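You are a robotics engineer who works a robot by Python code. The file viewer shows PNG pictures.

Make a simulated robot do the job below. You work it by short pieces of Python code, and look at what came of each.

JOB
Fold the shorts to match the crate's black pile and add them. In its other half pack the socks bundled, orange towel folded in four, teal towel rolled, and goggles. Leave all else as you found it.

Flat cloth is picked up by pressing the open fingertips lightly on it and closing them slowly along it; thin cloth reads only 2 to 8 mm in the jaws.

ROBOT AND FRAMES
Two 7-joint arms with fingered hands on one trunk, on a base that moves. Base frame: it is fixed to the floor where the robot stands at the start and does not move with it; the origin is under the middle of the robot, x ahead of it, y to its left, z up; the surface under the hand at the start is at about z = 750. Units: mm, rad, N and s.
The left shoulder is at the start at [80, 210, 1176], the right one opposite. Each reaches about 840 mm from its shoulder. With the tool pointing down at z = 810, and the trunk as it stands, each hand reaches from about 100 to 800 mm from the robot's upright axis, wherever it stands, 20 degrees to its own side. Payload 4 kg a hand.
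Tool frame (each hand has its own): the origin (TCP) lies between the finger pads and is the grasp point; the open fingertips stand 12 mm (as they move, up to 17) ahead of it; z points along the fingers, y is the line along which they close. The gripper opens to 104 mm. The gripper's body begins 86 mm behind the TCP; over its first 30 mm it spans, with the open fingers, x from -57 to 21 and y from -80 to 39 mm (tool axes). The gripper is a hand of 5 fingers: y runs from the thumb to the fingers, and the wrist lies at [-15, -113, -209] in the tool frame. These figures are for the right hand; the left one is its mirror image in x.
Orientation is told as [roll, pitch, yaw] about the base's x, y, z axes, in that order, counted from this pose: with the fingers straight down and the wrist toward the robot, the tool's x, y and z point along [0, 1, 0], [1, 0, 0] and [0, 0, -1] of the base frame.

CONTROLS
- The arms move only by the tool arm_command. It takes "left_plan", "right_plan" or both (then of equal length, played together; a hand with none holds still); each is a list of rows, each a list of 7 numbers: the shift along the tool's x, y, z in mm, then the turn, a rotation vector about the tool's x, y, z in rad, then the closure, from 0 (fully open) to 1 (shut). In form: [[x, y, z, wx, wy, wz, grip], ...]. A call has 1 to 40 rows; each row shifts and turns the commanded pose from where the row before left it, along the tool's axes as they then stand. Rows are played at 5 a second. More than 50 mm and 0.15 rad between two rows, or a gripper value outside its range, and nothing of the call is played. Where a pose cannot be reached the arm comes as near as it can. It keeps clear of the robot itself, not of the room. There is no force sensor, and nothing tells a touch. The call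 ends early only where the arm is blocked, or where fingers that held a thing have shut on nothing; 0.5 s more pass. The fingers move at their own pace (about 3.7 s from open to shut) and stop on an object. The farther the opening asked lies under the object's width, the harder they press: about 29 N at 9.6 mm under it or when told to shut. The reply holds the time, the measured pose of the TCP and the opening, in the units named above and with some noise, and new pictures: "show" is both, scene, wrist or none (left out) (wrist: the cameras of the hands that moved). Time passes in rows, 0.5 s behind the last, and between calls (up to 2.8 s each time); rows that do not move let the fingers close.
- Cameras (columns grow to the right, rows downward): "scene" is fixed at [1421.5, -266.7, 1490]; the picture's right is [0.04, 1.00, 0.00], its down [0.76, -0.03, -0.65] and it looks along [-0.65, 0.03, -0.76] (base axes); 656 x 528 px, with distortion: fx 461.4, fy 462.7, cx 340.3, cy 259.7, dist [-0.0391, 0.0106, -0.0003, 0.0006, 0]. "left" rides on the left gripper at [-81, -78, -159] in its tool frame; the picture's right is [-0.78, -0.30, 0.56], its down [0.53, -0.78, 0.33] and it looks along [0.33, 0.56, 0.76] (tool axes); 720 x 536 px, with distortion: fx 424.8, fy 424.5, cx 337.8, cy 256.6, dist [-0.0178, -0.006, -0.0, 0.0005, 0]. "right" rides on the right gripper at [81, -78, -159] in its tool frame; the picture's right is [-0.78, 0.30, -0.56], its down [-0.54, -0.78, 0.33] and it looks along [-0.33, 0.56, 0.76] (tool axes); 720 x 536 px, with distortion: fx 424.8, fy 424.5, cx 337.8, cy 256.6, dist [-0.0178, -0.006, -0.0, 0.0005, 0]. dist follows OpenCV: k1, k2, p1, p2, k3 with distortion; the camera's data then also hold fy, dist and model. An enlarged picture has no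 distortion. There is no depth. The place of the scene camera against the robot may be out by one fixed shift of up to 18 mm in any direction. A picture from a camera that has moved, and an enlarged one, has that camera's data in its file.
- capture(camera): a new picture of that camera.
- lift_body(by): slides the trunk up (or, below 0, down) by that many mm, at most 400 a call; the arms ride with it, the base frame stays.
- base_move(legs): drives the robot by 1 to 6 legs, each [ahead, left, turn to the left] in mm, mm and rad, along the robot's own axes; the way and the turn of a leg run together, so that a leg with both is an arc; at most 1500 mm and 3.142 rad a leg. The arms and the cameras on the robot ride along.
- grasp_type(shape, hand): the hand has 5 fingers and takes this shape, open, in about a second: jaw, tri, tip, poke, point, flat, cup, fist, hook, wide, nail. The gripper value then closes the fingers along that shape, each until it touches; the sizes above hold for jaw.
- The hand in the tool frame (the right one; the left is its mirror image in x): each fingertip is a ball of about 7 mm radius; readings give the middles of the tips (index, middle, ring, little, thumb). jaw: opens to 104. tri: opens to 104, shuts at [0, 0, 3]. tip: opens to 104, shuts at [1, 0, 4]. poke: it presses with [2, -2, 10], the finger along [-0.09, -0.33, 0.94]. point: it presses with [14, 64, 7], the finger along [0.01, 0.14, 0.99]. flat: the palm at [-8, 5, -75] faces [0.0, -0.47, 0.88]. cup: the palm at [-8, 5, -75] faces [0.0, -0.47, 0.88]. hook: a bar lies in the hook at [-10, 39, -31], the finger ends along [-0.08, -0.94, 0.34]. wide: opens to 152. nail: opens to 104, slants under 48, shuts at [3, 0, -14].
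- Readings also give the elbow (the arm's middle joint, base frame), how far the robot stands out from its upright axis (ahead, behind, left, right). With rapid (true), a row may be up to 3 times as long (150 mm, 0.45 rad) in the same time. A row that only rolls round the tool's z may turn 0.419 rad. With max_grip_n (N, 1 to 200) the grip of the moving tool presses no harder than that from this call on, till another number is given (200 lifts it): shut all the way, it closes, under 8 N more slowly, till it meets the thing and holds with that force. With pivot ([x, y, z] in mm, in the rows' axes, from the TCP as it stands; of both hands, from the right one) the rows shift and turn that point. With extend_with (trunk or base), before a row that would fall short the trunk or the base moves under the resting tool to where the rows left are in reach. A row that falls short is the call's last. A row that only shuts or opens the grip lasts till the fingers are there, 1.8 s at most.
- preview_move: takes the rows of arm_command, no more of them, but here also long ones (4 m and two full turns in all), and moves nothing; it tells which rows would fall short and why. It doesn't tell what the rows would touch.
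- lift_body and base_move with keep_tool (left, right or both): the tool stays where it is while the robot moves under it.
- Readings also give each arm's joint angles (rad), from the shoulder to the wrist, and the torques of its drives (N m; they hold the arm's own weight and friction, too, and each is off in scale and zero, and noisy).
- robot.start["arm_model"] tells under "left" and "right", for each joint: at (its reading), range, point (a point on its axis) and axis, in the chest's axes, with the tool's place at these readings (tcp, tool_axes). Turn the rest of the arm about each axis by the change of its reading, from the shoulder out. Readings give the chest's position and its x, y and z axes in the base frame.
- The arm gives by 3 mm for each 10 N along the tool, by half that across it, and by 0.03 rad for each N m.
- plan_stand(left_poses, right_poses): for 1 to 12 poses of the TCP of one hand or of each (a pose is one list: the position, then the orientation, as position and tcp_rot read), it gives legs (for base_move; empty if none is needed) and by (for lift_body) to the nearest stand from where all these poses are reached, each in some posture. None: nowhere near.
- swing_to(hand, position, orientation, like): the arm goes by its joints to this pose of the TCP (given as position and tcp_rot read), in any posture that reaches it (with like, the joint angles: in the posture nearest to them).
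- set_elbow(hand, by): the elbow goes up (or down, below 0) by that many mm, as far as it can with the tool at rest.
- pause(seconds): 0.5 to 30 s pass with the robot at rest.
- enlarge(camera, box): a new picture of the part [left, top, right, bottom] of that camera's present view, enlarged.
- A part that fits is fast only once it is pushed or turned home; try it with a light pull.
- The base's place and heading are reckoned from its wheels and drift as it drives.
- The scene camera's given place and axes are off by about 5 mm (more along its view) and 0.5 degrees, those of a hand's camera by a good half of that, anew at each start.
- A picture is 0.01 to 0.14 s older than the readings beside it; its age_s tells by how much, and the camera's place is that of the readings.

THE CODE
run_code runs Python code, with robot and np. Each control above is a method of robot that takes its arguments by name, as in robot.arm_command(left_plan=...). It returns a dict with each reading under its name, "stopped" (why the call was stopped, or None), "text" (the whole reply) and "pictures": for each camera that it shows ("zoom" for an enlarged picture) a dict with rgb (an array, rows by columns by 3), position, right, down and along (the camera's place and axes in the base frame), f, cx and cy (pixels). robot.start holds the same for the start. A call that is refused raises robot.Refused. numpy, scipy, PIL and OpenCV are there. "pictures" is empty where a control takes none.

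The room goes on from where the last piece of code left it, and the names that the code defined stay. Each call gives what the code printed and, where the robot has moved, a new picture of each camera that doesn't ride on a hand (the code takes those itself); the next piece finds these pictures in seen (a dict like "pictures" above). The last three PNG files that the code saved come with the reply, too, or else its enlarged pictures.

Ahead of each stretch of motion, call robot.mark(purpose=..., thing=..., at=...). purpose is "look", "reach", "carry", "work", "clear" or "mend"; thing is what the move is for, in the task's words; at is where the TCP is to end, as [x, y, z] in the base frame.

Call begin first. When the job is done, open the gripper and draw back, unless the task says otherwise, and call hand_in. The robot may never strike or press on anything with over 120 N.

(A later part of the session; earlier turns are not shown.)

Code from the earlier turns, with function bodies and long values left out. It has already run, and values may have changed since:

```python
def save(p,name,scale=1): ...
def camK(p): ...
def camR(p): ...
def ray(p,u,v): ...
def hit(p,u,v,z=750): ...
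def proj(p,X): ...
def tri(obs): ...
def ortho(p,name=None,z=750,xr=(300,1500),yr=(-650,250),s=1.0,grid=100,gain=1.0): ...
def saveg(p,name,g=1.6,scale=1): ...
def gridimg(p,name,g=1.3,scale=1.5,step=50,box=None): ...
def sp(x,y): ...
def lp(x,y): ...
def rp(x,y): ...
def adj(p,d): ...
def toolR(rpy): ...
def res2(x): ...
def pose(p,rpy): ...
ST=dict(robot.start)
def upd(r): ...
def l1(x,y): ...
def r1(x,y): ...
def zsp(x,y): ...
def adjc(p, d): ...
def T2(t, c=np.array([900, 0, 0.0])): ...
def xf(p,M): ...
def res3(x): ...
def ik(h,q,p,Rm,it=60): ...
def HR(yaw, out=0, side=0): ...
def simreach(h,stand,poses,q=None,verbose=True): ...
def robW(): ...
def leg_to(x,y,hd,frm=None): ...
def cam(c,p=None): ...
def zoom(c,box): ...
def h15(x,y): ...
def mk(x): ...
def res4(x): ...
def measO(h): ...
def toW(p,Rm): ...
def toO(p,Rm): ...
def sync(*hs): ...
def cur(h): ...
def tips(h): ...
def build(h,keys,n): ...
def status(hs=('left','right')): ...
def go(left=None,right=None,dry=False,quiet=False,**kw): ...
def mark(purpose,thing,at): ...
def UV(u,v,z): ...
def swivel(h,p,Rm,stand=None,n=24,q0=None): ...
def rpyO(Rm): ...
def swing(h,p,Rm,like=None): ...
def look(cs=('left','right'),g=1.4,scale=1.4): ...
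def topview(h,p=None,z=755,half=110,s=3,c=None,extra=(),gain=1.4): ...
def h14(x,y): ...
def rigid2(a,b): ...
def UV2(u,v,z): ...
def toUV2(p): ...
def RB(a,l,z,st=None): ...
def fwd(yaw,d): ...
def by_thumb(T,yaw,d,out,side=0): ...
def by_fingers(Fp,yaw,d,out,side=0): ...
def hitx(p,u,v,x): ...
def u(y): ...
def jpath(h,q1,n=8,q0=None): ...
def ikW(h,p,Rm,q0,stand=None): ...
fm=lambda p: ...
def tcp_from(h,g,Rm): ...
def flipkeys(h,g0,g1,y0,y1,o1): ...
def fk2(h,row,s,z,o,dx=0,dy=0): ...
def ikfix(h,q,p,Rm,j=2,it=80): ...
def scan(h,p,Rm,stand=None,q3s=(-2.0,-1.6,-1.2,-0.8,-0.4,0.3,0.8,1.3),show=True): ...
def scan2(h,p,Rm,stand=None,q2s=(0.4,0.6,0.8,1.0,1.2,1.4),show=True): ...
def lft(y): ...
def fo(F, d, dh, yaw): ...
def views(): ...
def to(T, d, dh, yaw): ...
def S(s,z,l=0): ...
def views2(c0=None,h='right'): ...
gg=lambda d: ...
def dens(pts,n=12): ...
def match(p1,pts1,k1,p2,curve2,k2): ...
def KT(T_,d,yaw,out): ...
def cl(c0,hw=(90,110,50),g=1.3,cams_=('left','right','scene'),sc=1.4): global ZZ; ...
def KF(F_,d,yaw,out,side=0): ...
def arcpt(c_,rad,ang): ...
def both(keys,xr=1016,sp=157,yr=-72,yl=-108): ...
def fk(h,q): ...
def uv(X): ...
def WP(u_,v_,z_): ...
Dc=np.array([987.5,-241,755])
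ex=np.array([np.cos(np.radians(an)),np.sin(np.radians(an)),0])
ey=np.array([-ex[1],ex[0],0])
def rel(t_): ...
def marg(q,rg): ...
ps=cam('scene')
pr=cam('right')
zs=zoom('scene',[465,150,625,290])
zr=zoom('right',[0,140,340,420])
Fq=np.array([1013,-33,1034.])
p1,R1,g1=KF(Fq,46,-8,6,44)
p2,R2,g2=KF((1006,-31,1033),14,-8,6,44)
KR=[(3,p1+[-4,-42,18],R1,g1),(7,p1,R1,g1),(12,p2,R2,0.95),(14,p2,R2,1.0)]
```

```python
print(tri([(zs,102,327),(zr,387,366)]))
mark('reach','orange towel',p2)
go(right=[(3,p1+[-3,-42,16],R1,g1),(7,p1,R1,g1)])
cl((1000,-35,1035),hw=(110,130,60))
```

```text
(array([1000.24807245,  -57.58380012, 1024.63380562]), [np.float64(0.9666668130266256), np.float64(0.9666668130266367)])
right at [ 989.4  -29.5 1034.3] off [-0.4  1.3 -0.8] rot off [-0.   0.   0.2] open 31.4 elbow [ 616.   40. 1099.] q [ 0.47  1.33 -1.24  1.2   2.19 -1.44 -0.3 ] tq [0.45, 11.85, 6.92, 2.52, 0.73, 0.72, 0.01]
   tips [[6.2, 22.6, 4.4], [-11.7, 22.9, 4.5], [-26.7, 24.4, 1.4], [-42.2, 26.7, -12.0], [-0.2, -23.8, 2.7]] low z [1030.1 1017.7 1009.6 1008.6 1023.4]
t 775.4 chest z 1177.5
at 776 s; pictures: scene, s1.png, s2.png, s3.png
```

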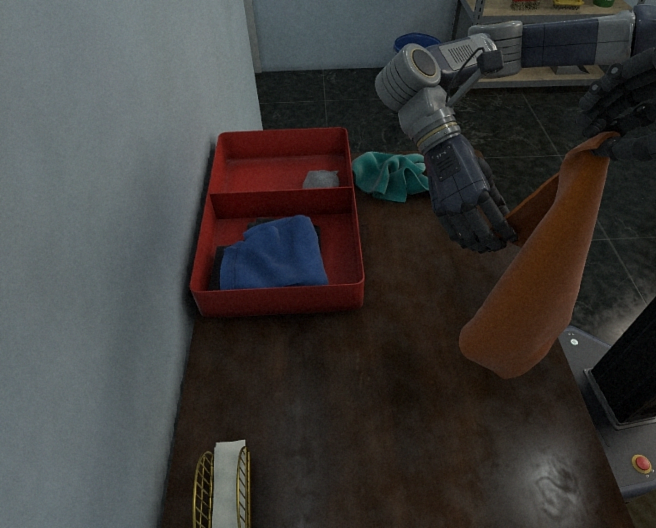

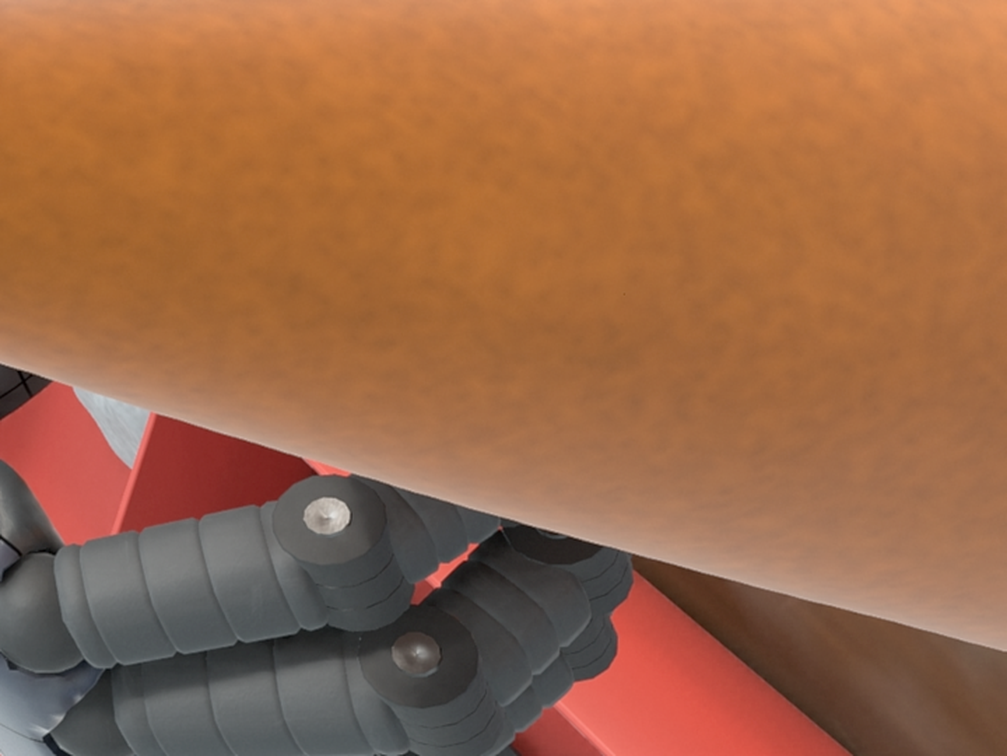

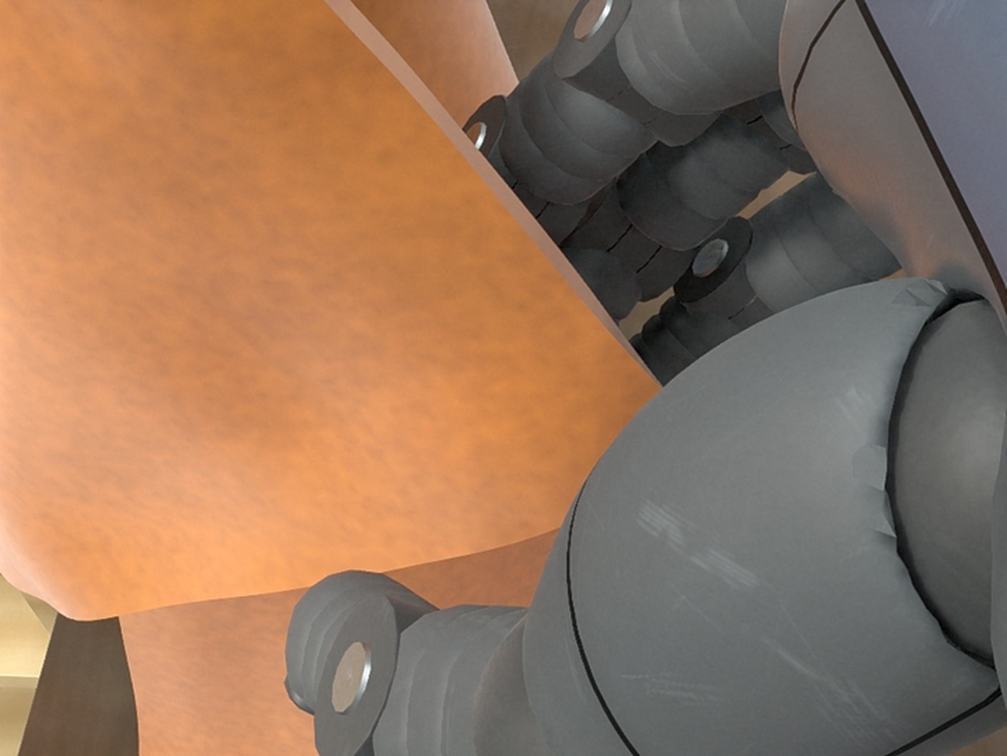

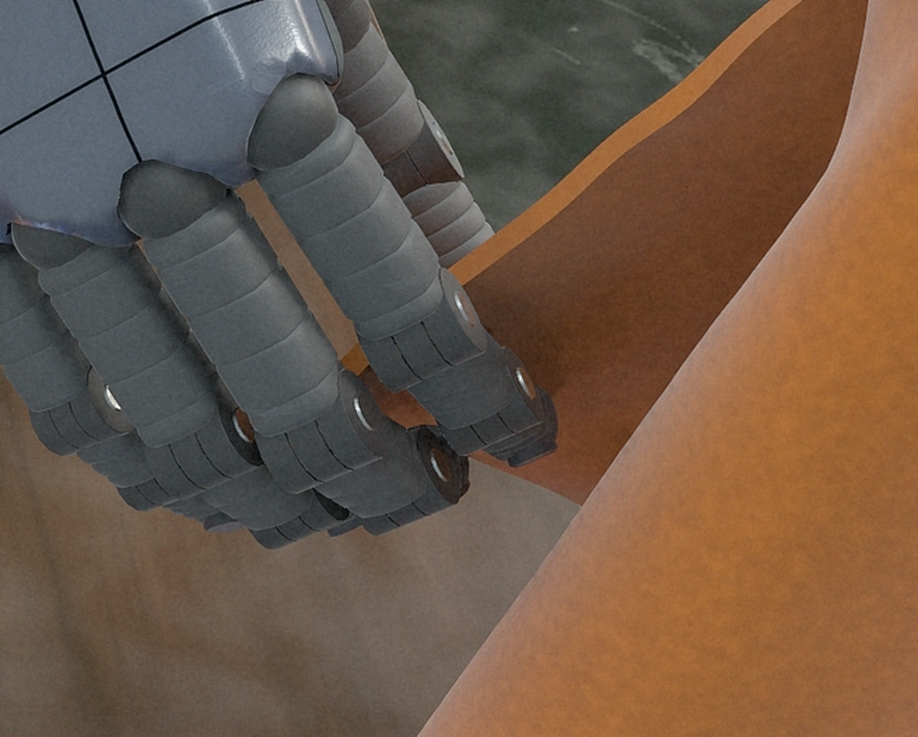

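```python
p2=p2+np.array([-1,-2,0])
go(right=[(6,p2,R2,1.0),(8,p2,R2,1.0)],max_grip_n=14)
cl((1000,-35,1035),hw=(110,130,60),cams_=('right','scene'))
```

```text
right at [ 997.   -32.9 1034.4] off [-0.4  1.4 -0.9] rot off [-0.   0.   0.2] open 0.0 elbow [ 622.   37. 1100.] q [ 0.44  1.33 -1.24  1.18  2.18 -1.44 -0.3 ] tq [0.26, 12.44, 7.07, 2.31, 0.78, 0.56, 0.0]
   tips [[4.1, 5.9, 5.0], [-11.7, 4.5, 5.1], [-27.4, 0.0, -0.1], [-42.9, 0.8, -12.3], [0.1, -9.2, 5.5]] low z [1027.1 1016.  1008.5 1006.5 1022.8]
t 778.5 chest z 1177.5
at 780 s; pictures: scene, s2.png, s3.png
```

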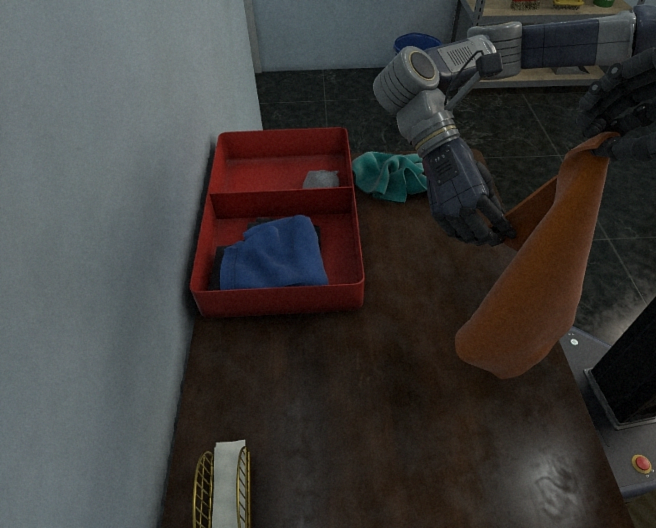

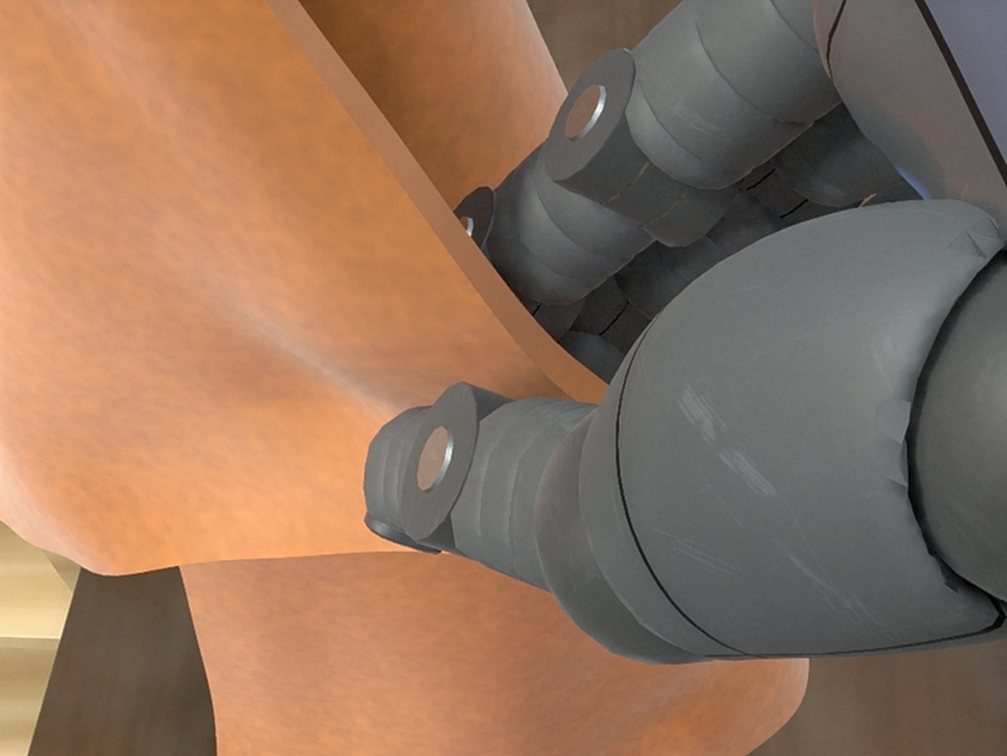

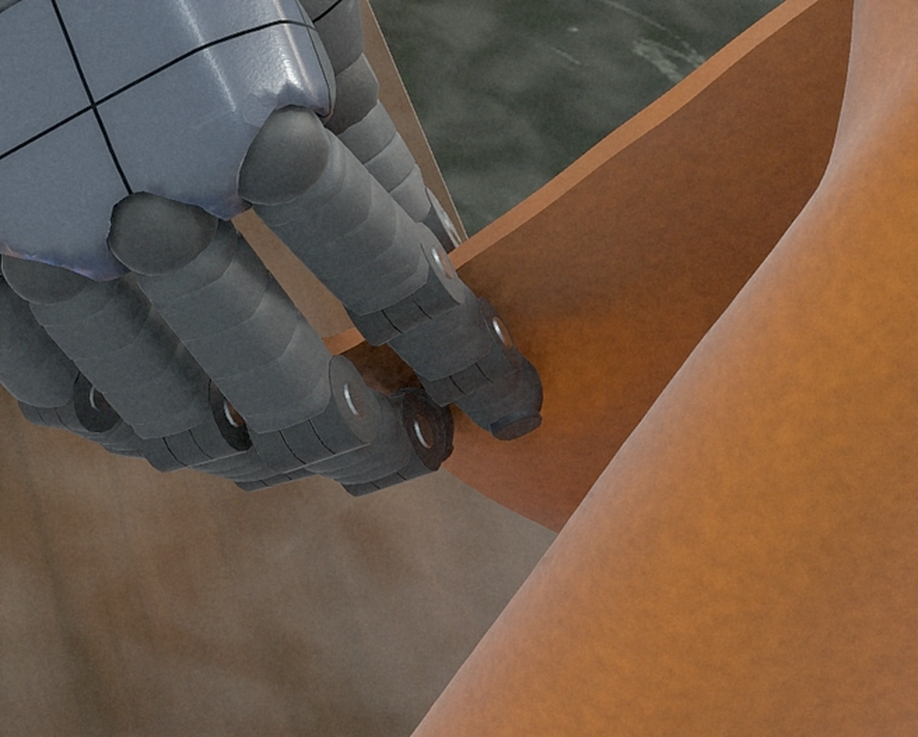

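```python
print(Dc,ex,ey)
def blobs(h,p,Rm):
    s=1 if h=='right' else -1
    L=[((0,0,-5),14),((-25,10,-10),20),((-15,25,-50),42),((-18,0,-90),48),((-15,-45,-130),45),((-15,-85,-175),45),((-15,-113,-209),50),((81,-78,-159),30),((40,-88,-175),14),((5,-35,-45),22)]
    return [(p+Rm@np.array([s*c[0],c[1],c[2]],float),r) for c,r in L]
def clear2(KL,KR):
    n=max(KL[-1][0],KR[-1][0]); PL=build('left',KL,n)[1]; PR=build('right',KR,n)[1]; out=[]
    for (a,Ra),(b,Rb) in zip(PL,PR):
        d=min(np.linalg.norm(c1-c2)-r1-r2 for c1,r1 in blobs('left',a,Ra) for c2,r2 in blobs('right',b,Rb))
        out.append((round(d),round(np.linalg.norm(a-b))))
    return out
KL=[(5,(1085,-50,1205),HR(-170,20,26),1.0),(10,(1118,-125,1195),HR(-138,24,12),1.0),(16,(1136,-200,1188),HR(-108,27,0),1.0)]
KR=[(5,(975,-95,1075),HR(-28,12,32),1.0),(10,(955,-160,1135),HR(-50,20,16),1.0),(16,(950,-200,1188),HR(-72,27,0),1.0)]
print(clear2(KL,KR)); go(left=KL,right=KR,dry=True)
qL=ST['left_joint angles']; qR=ST['right_joint angles']
for y,z,o in ((5,985,25),(71,927,22),(-110,792,-15)):
    print(y,z,[ (lambda t:(round(t[1],1),t[0].round(2),t[2].round()))(ikW(h,(x,y,z),HR(yw,o),q)) for h,x,yw,q in (('right',950,-70,[0.6,1.2,-1.3,1.7,0.8,-0.8,0.5]),('left',1145,-104,[0.99,1.68,-1.4,1.5,1.5,-0.72,0.4]))])
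for x,z,o in ((935,765,0),(1050,858,-10),(1155,775,-30)):
    t=ikW('right',(x,-57,z),HR(0,o),qR); print(x,round(t[1],1),t[0].round(2),t[2].round())
```

```text
[ 987.5 -241.   755. ] [0.98685572 0.16160382 0.        ] [-0.16160382  0.98685572  0.        ]
[(116, 184), (117, 181), (117, 179), (115, 177), (114, 176), (115, 175), (118, 175), (117, 175), (117, 176), (118, 177), (119, 178), (121, 179), (123, 181), (106, 183), (83, 185), (59, 186)]
left max step 17.7 rot 0.118
right max step 19.7 rot 0.107
every row is in reach
left fingertips at the last pose, as now bent (base frame): [[1158.0, -198.0, 1190.0], [1176.0, -195.0, 1189.0], [1193.0, -198.0, 1191.0], [1208.0, -197.0, 1202.0], [1164.0, -184.0, 1187.0]]
right fingertips at the last pose, as now bent (base frame): [[988.0, -196.0, 1186.0], [972.0, -200.0, 1185.0], [955.0, -199.0, 1188.0], [939.0, -201.0, 1199.0], [979.0, -185.0, 1179.0]]
left model: max err 0.0 lowest elbow [1384.  180. 1127.] last elbow [1394.  189. 1205.] q [ 0.77  1.69 -1.17  1.51  1.29 -0.92  0.39]
right model: max err 0.0 lowest elbow [ 611.   41. 1104.] last elbow [ 590.   74. 1306.] q [ 0.6   2.02 -1.45  1.63  1.07 -1.01  1.14]
5 985 [(np.float64(0.0), array([ 0.52,  1.3 , -1.75,  2.35,  0.17, -1.64,  1.54]), array([ 602.,   46., 1102.])), (np.float64(153.5), array([ 0.13,  0.74,  0.38,  1.5 ,  0.75, -1.97, -0.65]), array([1191.,  175.,  944.]))]
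71 927 [(np.float64(0.1), array([ 0.23,  1.41, -2.12,  2.38,  0.14, -1.83,  2.03]), array([ 685.,   12., 1140.])), (np.float64(173.0), array([ 0.66,  0.28,  0.02,  1.5 ,  1.29, -1.78, -1.02]), array([1193.,  315.,  884.]))]
-110 792 [(np.float64(0.0), array([ 0.4 ,  1.04, -1.5 ,  1.36,  0.77, -1.25,  0.78]), array([ 644.,   62., 1026.])), (np.float64(0.0), array([ 0.6 ,  1.4 , -1.93,  1.33,  1.28, -0.85,  0.52]), array([1359.,  150., 1133.]))]
935 0.0 [ 0.69  0.98 -1.64  1.37  1.5  -0.94 -0.89] [ 582.  105. 1013.]
1050 0.0 [ 0.21  1.33 -1.6   1.27  1.55 -1.04 -0.43] [ 689.   17. 1109.]
1155 0.1 [-0.65  1.29 -1.63  0.14  1.67 -1.19 -0.67] [ 920.   86. 1097.]
at 780 s; pictures: scene
```

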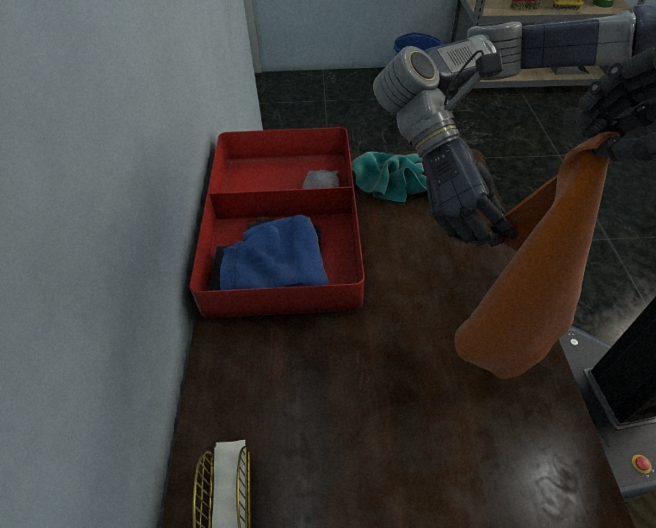

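```python
def seq(dz,y0,xr=930,sp=196):
    yf=y0+186
    ks=[(4,y0-45,1188,27,0),(6,y0+25,1110,27,0),(9,y0+120,1025,26,0),(11,y0+165,985,25,0),(14,yf+30,927,22,5),(16,yf-20,920,12,9),(18,yf-75,893,2,12),(20,yf-122,835,-8,13),(22,yf-160,785,-15,13)]
    KR=[(n,(xr,y,z-dz),HR(-72,o,s),1.0) for n,y,z,o,s in ks]; KL=[(n,(xr+sp,y,z-dz),HR(-108,o,-s),1.0) for n,y,z,o,s in ks]
    return KL,KR
for dz,y0 in ((0,-190),(110,-160),(150,-150)):
    print('=====',dz,y0); KL,KR=seq(dz,y0); go(left=KL,right=KR,dry=True)
```

```text
===== 0 -190
left max step 109.1 rot 0.416
right max step 120.8 rot 0.371
every row is in reach
left fingertips at the last pose, as now bent (base frame): [[1144.0, -158.0, 780.0], [1162.0, -157.0, 781.0], [1179.0, -161.0, 779.0], [1193.0, -169.0, 787.0], [1151.0, -146.0, 787.0]]
right fingertips at the last pose, as now bent (base frame): [[968.0, -159.0, 780.0], [952.0, -162.0, 777.0], [936.0, -165.0, 779.0], [920.0, -175.0, 786.0], [958.0, -147.0, 782.0]]
left model: max err 0.2 lowest elbow [1415.  399. 1044.] last elbow [1323.  135. 1081.] q [ 0.47  1.23 -1.65  0.9   1.6  -0.92 -0.04]
right model: max err 0.3 lowest elbow [ 606.   33. 1166.] last elbow [ 648.   18. 1173.] q [ 0.35  1.51 -2.18  1.13  1.78 -0.56  0.6 ]
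===== 110 -160
left max step 102.4 rot 0.416
right max step 87.6 rot 0.371
every row is in reach
left fingertips at the last pose, as now bent (base frame): [[1142.0, -128.0, 670.0], [1161.0, -127.0, 671.0], [1177.0, -131.0, 669.0], [1192.0, -139.0, 677.0], [1150.0, -116.0, 677.0]]
right fingertips at the last pose, as now bent (base frame): [[967.0, -129.0, 670.0], [951.0, -133.0, 667.0], [935.0, -135.0, 669.0], [919.0, -146.0, 676.0], [957.0, -117.0, 672.0]]
left model: max err 0.2 lowest elbow [1360.  409.  970.] last elbow [1304.  130. 1062.] q [ 0.4   1.15 -1.99  0.75  1.92 -0.62 -0.21]
right model: max err 0.3 lowest elbow [ 587.   86. 1034.] last elbow [ 682.   16. 1117.] q [ 0.25  1.32 -2.38  0.99  1.78 -0.32  0.64]
===== 150 -150
left max step 104.3 rot 0.416
right max step 80.4 rot 0.371
every row is in reach
left fingertips at the last pose, as now bent (base frame): [[1142.0, -117.0, 630.0], [1160.0, -116.0, 631.0], [1177.0, -121.0, 629.0], [1191.0, -129.0, 637.0], [1149.0, -105.0, 637.0]]
right fingertips at the last pose, as now bent (base frame): [[967.0, -119.0, 630.0], [951.0, -123.0, 627.0], [934.0, -125.0, 629.0], [919.0, -136.0, 636.0], [957.0, -107.0, 632.0]]
left model: max err 0.3 lowest elbow [1332.  411.  945.] last elbow [1289.  134. 1038.] q [ 0.36  1.06 -1.99  0.64  1.98 -0.58 -0.32]
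right model: max err 8.8 lowest elbow [ 575.  122. 1000.] last elbow [ 687.   25. 1081.] q [ 0.24  1.19 -2.35  0.89  1.72 -0.3   0.61]
at 780 s; pictures: scene
```

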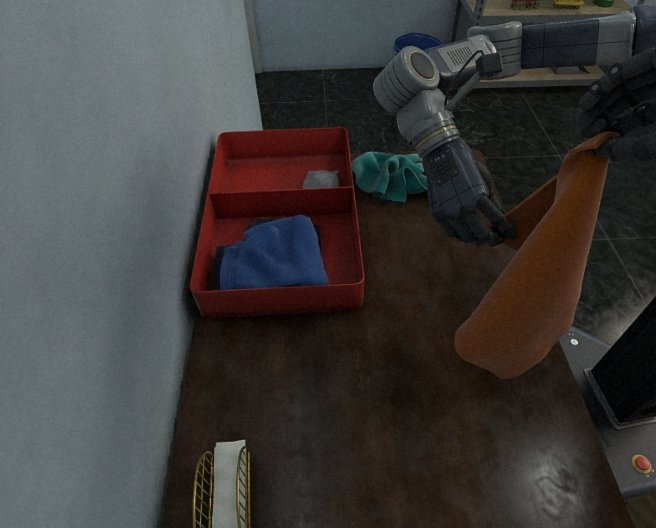

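```python
for dz,y0 in ((0,-160),(0,-140)):
    print('=====',dz,y0); KL,KR=seq(dz,y0,xr=945); go(left=KL,right=KR,dry=True)
```

```text
===== 0 -160
left max step 99.8 rot 0.416
right max step 110.9 rot 0.371
every row is in reach
left fingertips at the last pose, as now bent (base frame): [[1158.0, -127.0, 780.0], [1176.0, -126.0, 781.0], [1193.0, -131.0, 779.0], [1207.0, -139.0, 787.0], [1165.0, -115.0, 787.0]]
right fingertips at the last pose, as now bent (base frame): [[982.0, -128.0, 780.0], [966.0, -132.0, 777.0], [949.0, -134.0, 779.0], [934.0, -145.0, 786.0], [972.0, -116.0, 783.0]]
left model: max err 0.3 lowest elbow [1404.  453. 1049.] last elbow [1350.  162. 1074.] q [ 0.6   1.21 -1.66  1.06  1.52 -0.93  0.02]
right model: max err 0.3 lowest elbow [ 602.   35. 1165.] last elbow [ 664.   14. 1199.] q [ 0.31  1.59 -2.3   1.26  1.73 -0.46  0.8 ]
===== 0 -140
left max step 92.5 rot 0.416
right max step 105.5 rot 0.371
every row is in reach
left fingertips at the last pose, as now bent (base frame): [[1157.0, -107.0, 780.0], [1176.0, -106.0, 781.0], [1192.0, -111.0, 779.0], [1207.0, -119.0, 787.0], [1164.0, -95.0, 787.0]]
right fingertips at the last pose, as now bent (base frame): [[981.0, -108.0, 780.0], [965.0, -112.0, 776.0], [949.0, -114.0, 779.0], [934.0, -125.0, 786.0], [971.0, -96.0, 782.0]]
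left model: max err 0.3 lowest elbow [1406.  448. 1051.] last elbow [1364.  169. 1092.] q [ 0.65  1.27 -1.78  1.17  1.57 -0.86  0.08]
right model: max err 0.3 lowest elbow [ 597.   38. 1165.] last elbow [ 678.   14. 1223.] q [ 0.27  1.67 -2.41  1.35  1.72 -0.37  0.93]
at 780 s; pictures: scene
```

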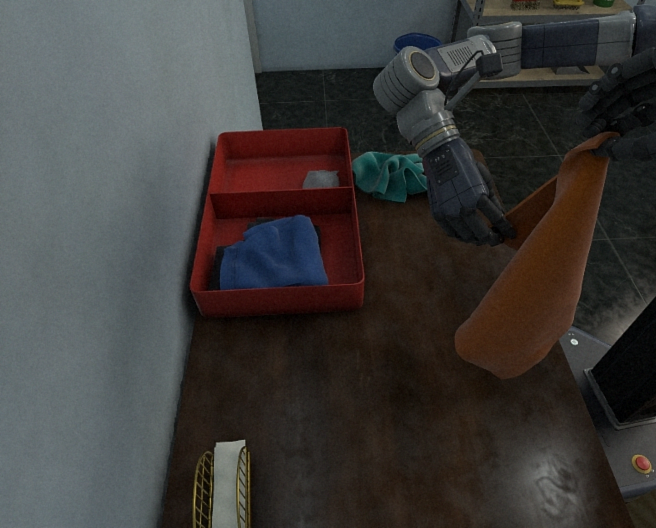

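```python
KL=[(5,(1083,-45,1205),HR(-170,20,26),1.0),(10,(1114,-112,1195),HR(-138,24,12),1.0),(16,(1131,-180,1180),HR(-108,27,0),1.0)]
KR=[(5,(973,-90,1075),HR(-28,12,32),1.0),(10,(950,-145,1132),HR(-50,20,16),1.0),(16,(945,-180,1180),HR(-72,27,0),1.0)]
mark('work','orange towel',(945,-180,1180))
go(left=KL,right=KR)
ps=cam('scene'); pl=cam('left'); pr=cam('right')
saveg(ps,'s.png',1.2,1.5); saveg(pl,'l.png',1.2,1.2); saveg(pr,'r.png',1.2,1.2)
```

```text
left at [1131.  -179.9 1181.4] off [-0.   0.1  1.4] rot off [-0.   0.3  0.3] open 3.9 elbow [1401.  201. 1200.] q [ 0.82  1.67 -1.15  1.62  1.25 -0.94  0.46] tq [-0.03, 10.91, 5.83, -0.55, -0.53, 1.12, -0.05]
   tips [[-6.4, 12.3, 4.2], [10.5, 5.8, 2.4], [27.9, 4.5, 0.1], [41.9, 5.1, -11.9], [-1.0, -4.2, 1.3]] low z [1176.3 1174.9 1176.2 1187.1 1171.3]
right at [ 944.7 -178.  1180.3] off [-0.3  2.   0.3] rot off [-0.3 -0.2 -0.1] open 0.0 elbow [ 578.   59. 1253.] q [ 0.61  1.84 -1.28  1.74  0.92 -1.2   1.1 ] tq [0.03, 10.68, 6.95, -3.44, -0.69, 0.74, -0.02]
   tips [[4.1, 5.9, 5.0], [-11.8, 4.7, 5.6], [-27.4, 0.0, -0.1], [-42.9, 0.8, -12.3], [-1.4, -8.3, 4.1]] low z [1171.6 1170.5 1173.3 1184.5 1165.8]
t 783.6 chest z 1178.4
at 784 s; pictures: scene, s.png, l.png, r.png
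```

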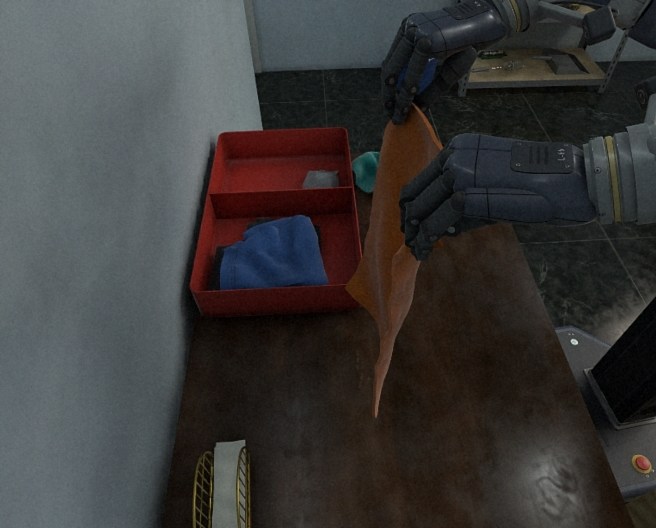

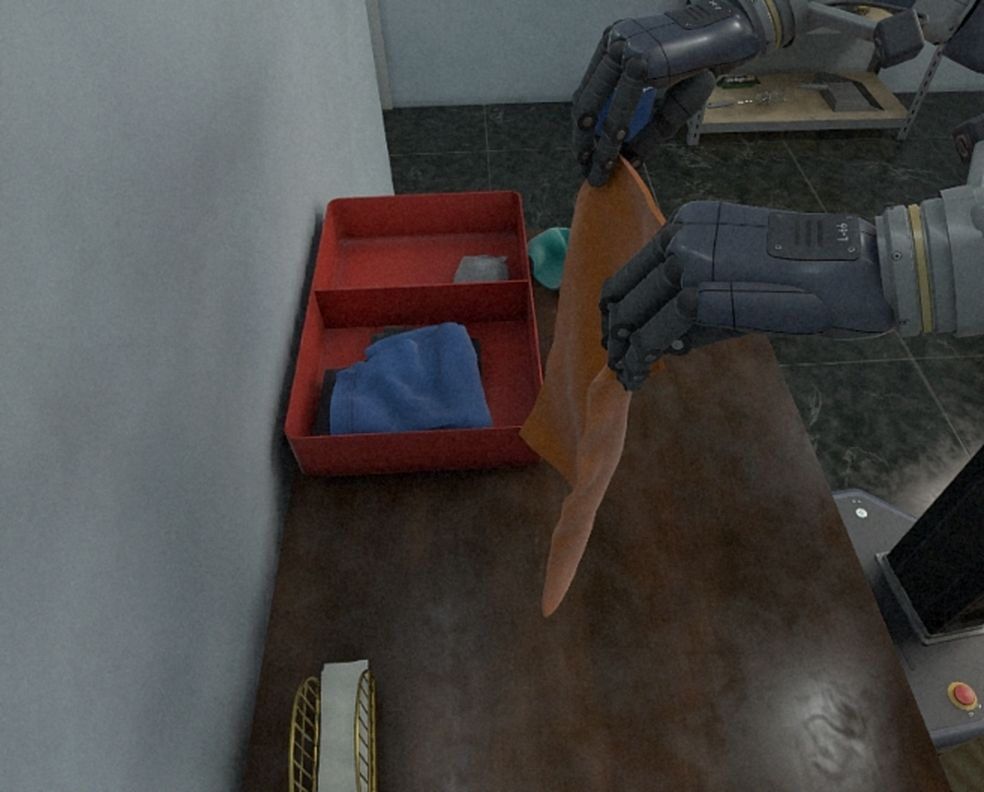

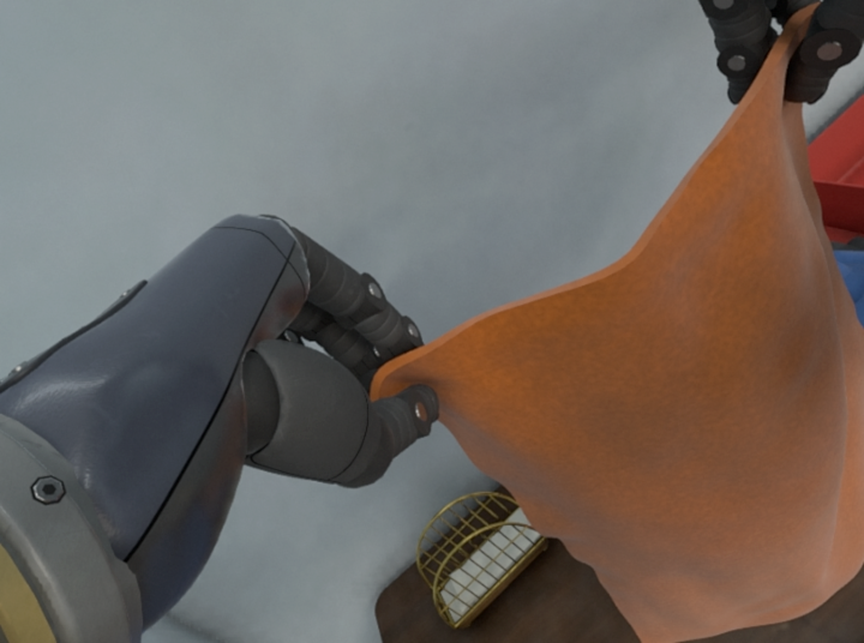

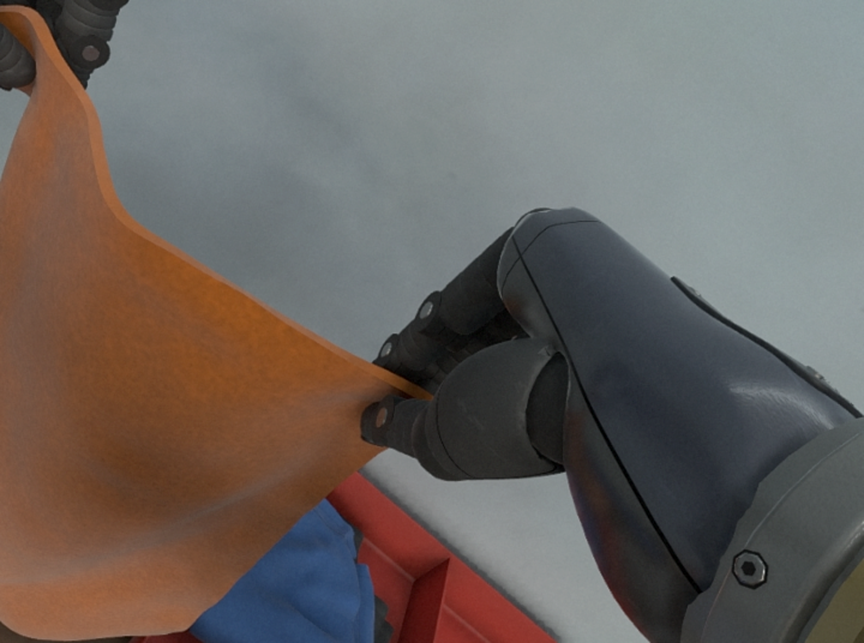

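```python
ps=cam('scene'); pl=cam('left'); pr=cam('right')
saveg(ps,'s.png',1.2,1.5); saveg(pl,'l.png',1.2,1.2); saveg(pr,'r.png',1.2,1.2)
Et=match(pl,[(390,368),(430,347),(480,322),(550,295),(600,275),(630,255),(680,185),(740,105),(785,40)],1.2,pr,[(10,10),(45,15),(65,60),(92,110),(100,170),(125,218),(180,252),(260,305),(340,355),(420,393)],1.2)
print(np.linalg.norm(np.diff(Et,axis=0),axis=1).round(1))
```

```text
(390, 368) [1127.8 -183.3 1195.7] 0.03 [50. 26.]
(430, 347) [1110.6 -172.4 1197.2] 0.08 [62. 52.]
(480, 322) [1091.7 -164.6 1195.9] 0.08 [83. 93.]
(550, 295) [1070.2 -150.6 1194.6] 0.09 [ 97. 145.]
(600, 275) [1039.3 -194.1 1154.6] 0.06 [200. 265.]
(630, 255) [1049.3 -133.3 1198.8] 0.04 [110. 190.]
(680, 185) [1041.4 -110.3 1221.7] 0.0 [ 97. 150.]
(740, 105) [1034.1  -94.9 1237.1] 0.13 [ 93. 115.]
(785, 40) [1032.2  -84.1 1247.3] 0.0 [70. 68.]
[20.5 20.4 25.7 66.7 75.8 33.4 22.9 15.1]
at 786 s; pictures: s.png, l.png, r.png
```

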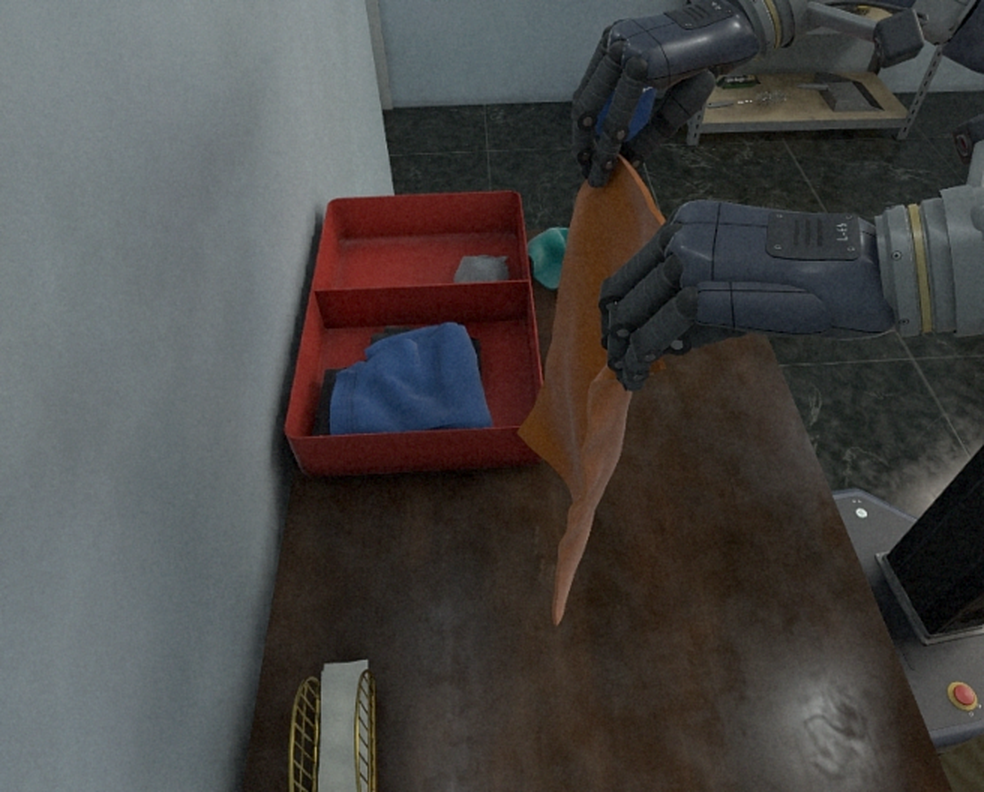

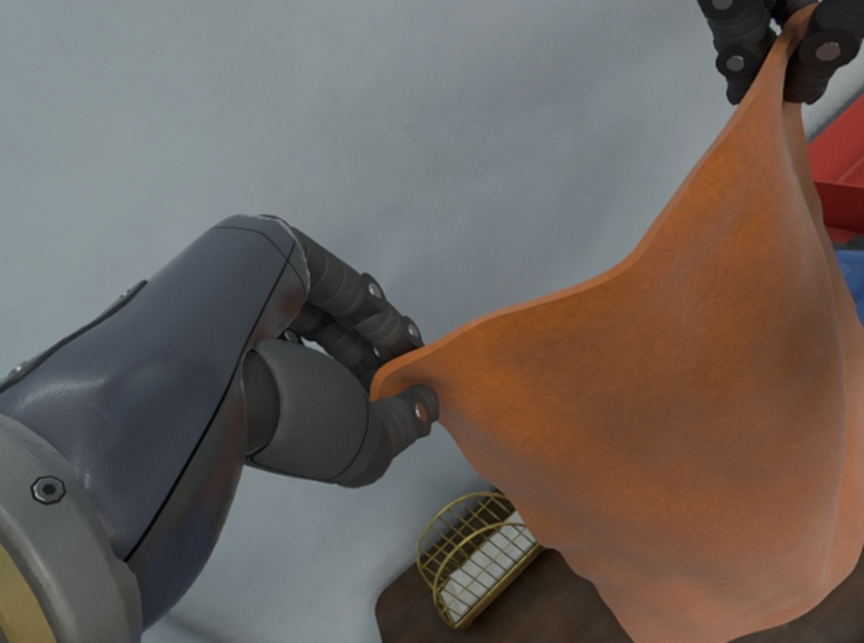

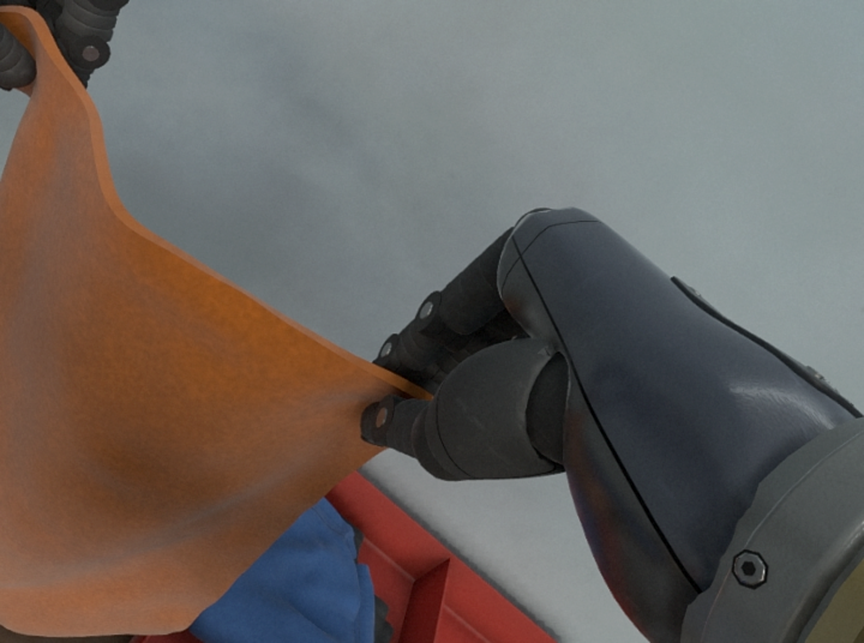

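```python
ks=[(3,-168,1150,27),(6,-128,1105,27),(10,-45,1027,26),(13,-2,985,24)]
KL,KR=both(ks,xr=955,sp=201,yr=-76,yl=-104)
print(clear2(KL,KR)); go(left=KL,right=KR,dry=True)
mark('work','orange towel',(955,-2,985))
go(left=KL,right=KR)
ps=cam('scene'); pl=cam('left'); pr=cam('right')
saveg(ps,'s.png',1.2,1.5); saveg(pl,'l.png',1.2,1.2); saveg(pr,'r.png',1.2,1.2)
```

```text
[(59, 193), (57, 199), (52, 201), (52, 201), (52, 201), (52, 201), (52, 201), (52, 201), (52, 201), (51, 201), (51, 201), (50, 201), (50, 201)]
left max step 30.4 rot 0.023
right max step 30.4 rot 0.023
every row is in reach
left fingertips at the last pose, as now bent (base frame): [[1170.0, 1.0, 987.0], [1188.0, 4.0, 987.0], [1205.0, 3.0, 988.0], [1220.0, 4.0, 1000.0], [1178.0, 16.0, 984.0]]
right fingertips at the last pose, as now bent (base frame): [[987.0, 1.0, 982.0], [970.0, -3.0, 981.0], [954.0, 0.0, 984.0], [938.0, -1.0, 996.0], [977.0, 12.0, 978.0]]
left model: max err 0.0 lowest elbow [1425.  383. 1063.] last elbow [1425.  383. 1063.] q [ 1.46  1.17 -1.68  2.33  0.63 -0.85  0.66]
right model: max err 0.3 lowest elbow [ 643.   19. 1173.] last elbow [ 643.   19. 1173.] q [ 0.36  1.53 -1.81  2.28  0.36 -1.71  1.83]
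left at [ 1.1539e+03 -8.0000e-01  9.8680e+02] off [-2.1  1.2  1.8] rot off [0.3 0.6 0.3] open 3.9 elbow [1424.  384. 1064.] q [ 1.46  1.18 -1.66  2.34  0.65 -0.86  0.67] tq [0.4, 6.44, 4.31, 2.83, -0.63, 0.95, 0.02]
   tips [[-6.4, 12.3, 4.2], [10.5, 5.8, 2.4], [27.9, 4.5, 0.1], [41.9, 5.1, -11.9], [-1.0, -4.2, 1.3]] low z [981.  979.8 981.2 992.3 976.9]
right at [ 9.557e+02 -3.000e-01  9.841e+02] off [ 0.7  1.7 -0.9] rot off [ 0.1 -0.3  0.2] open 0.0 elbow [ 644.   19. 1173.] q [ 0.35  1.54 -1.81  2.29  0.36 -1.72  1.84] tq [0.04, 8.59, 5.05, 0.46, -0.83, -0.54, 0.02]
   tips [[4.1, 5.9, 5.0], [-11.8, 4.7, 5.6], [-27.4, 0.0, -0.1], [-42.9, 0.8, -12.3], [0.0, -8.5, 4.2]] low z [975.  973.8 977.1 988.5 969.8]
t 789.4 chest z 1177.0
at 790 s; pictures: scene, s.png, l.png, r.png
```

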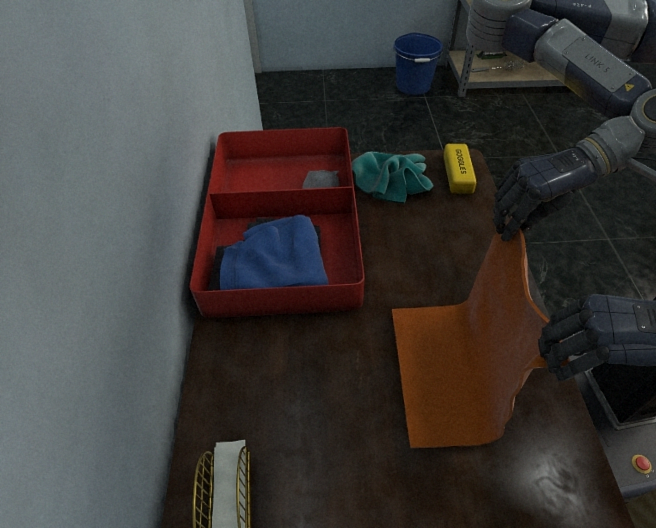

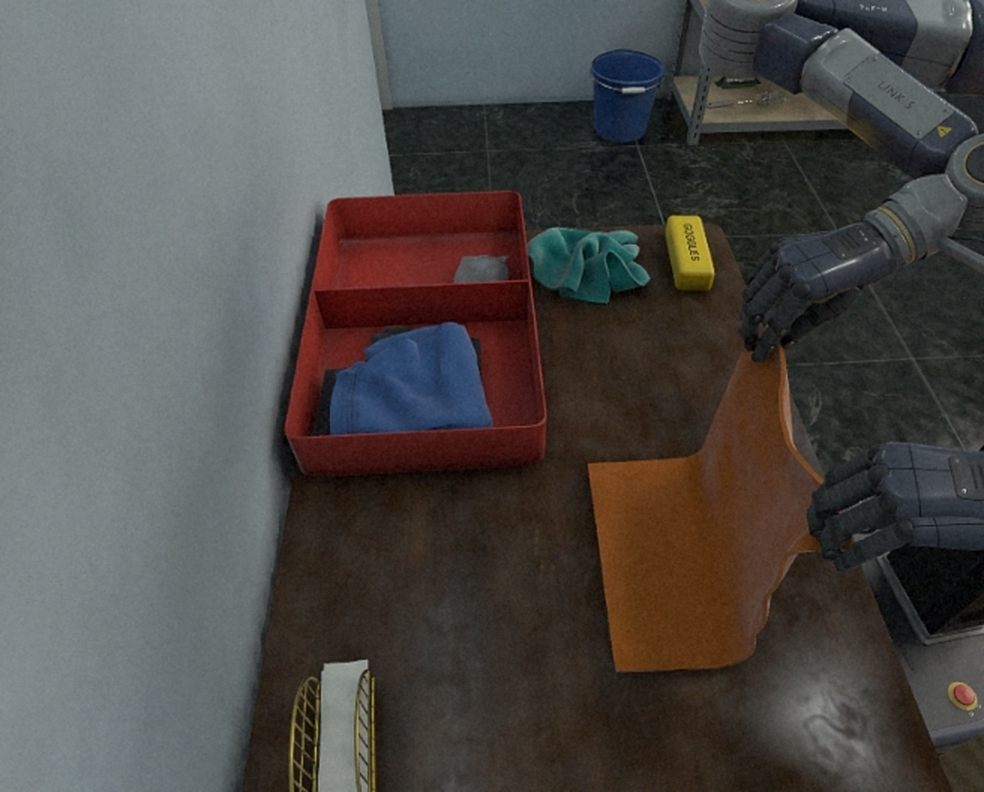

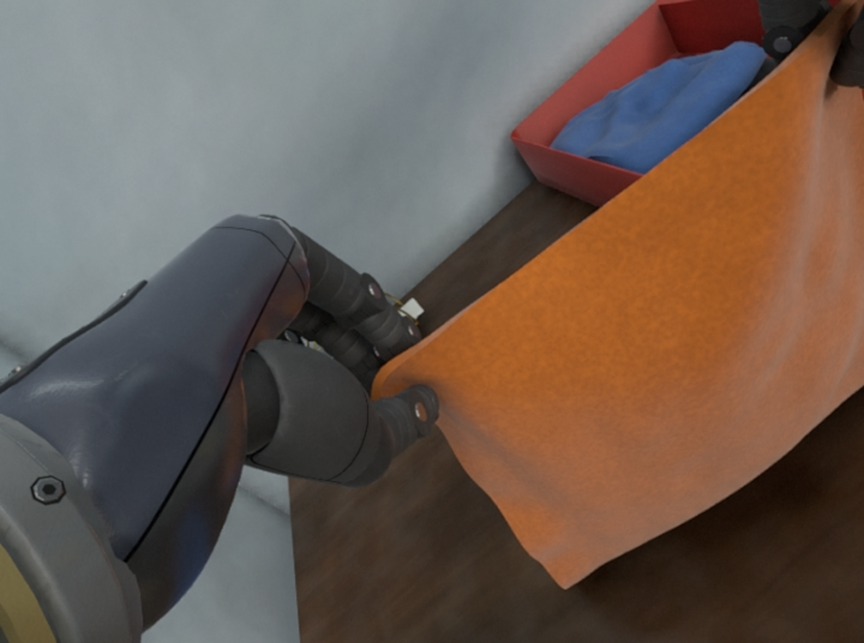

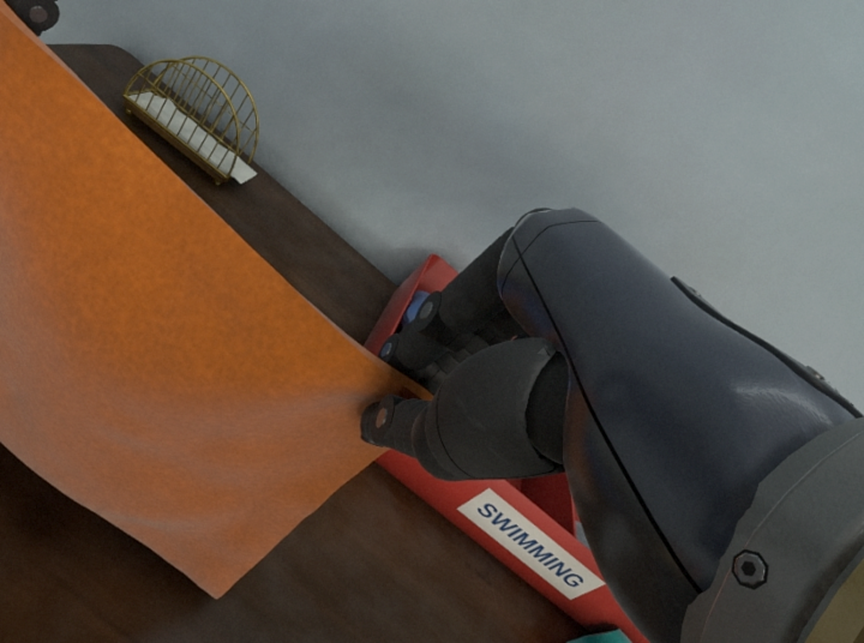

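```python
A_=hit(ps,588/1.5,463/1.5,754); B_=hit(ps,616/1.5,671/1.5,754); print(A_,B_,np.linalg.norm(A_-B_))
print(hit(ps,690/1.5,457/1.5,754),hit(ps,720/1.5,668/1.5,754))
zs=zoom('scene',[490,290,630,410]); saveg(zs,'s1.png',1.4,1.4)
zr=zoom('right',[270,260,430,400]); saveg(zr,'s2.png',1.4,1.2)
zl=zoom('left',[270,260,430,400]); saveg(zl,'s3.png',1.4,1.2)
```

```text
[ 927.9142573  -155.51497993  754.        ] [1184.94813394 -156.25461711  754.        ] 257.03494081517147
[925.02078011 -24.99244769 754.        ] [1187.39465847  -48.77326447  754.        ]
at 791 s; pictures: s1.png, s2.png, s3.png
```

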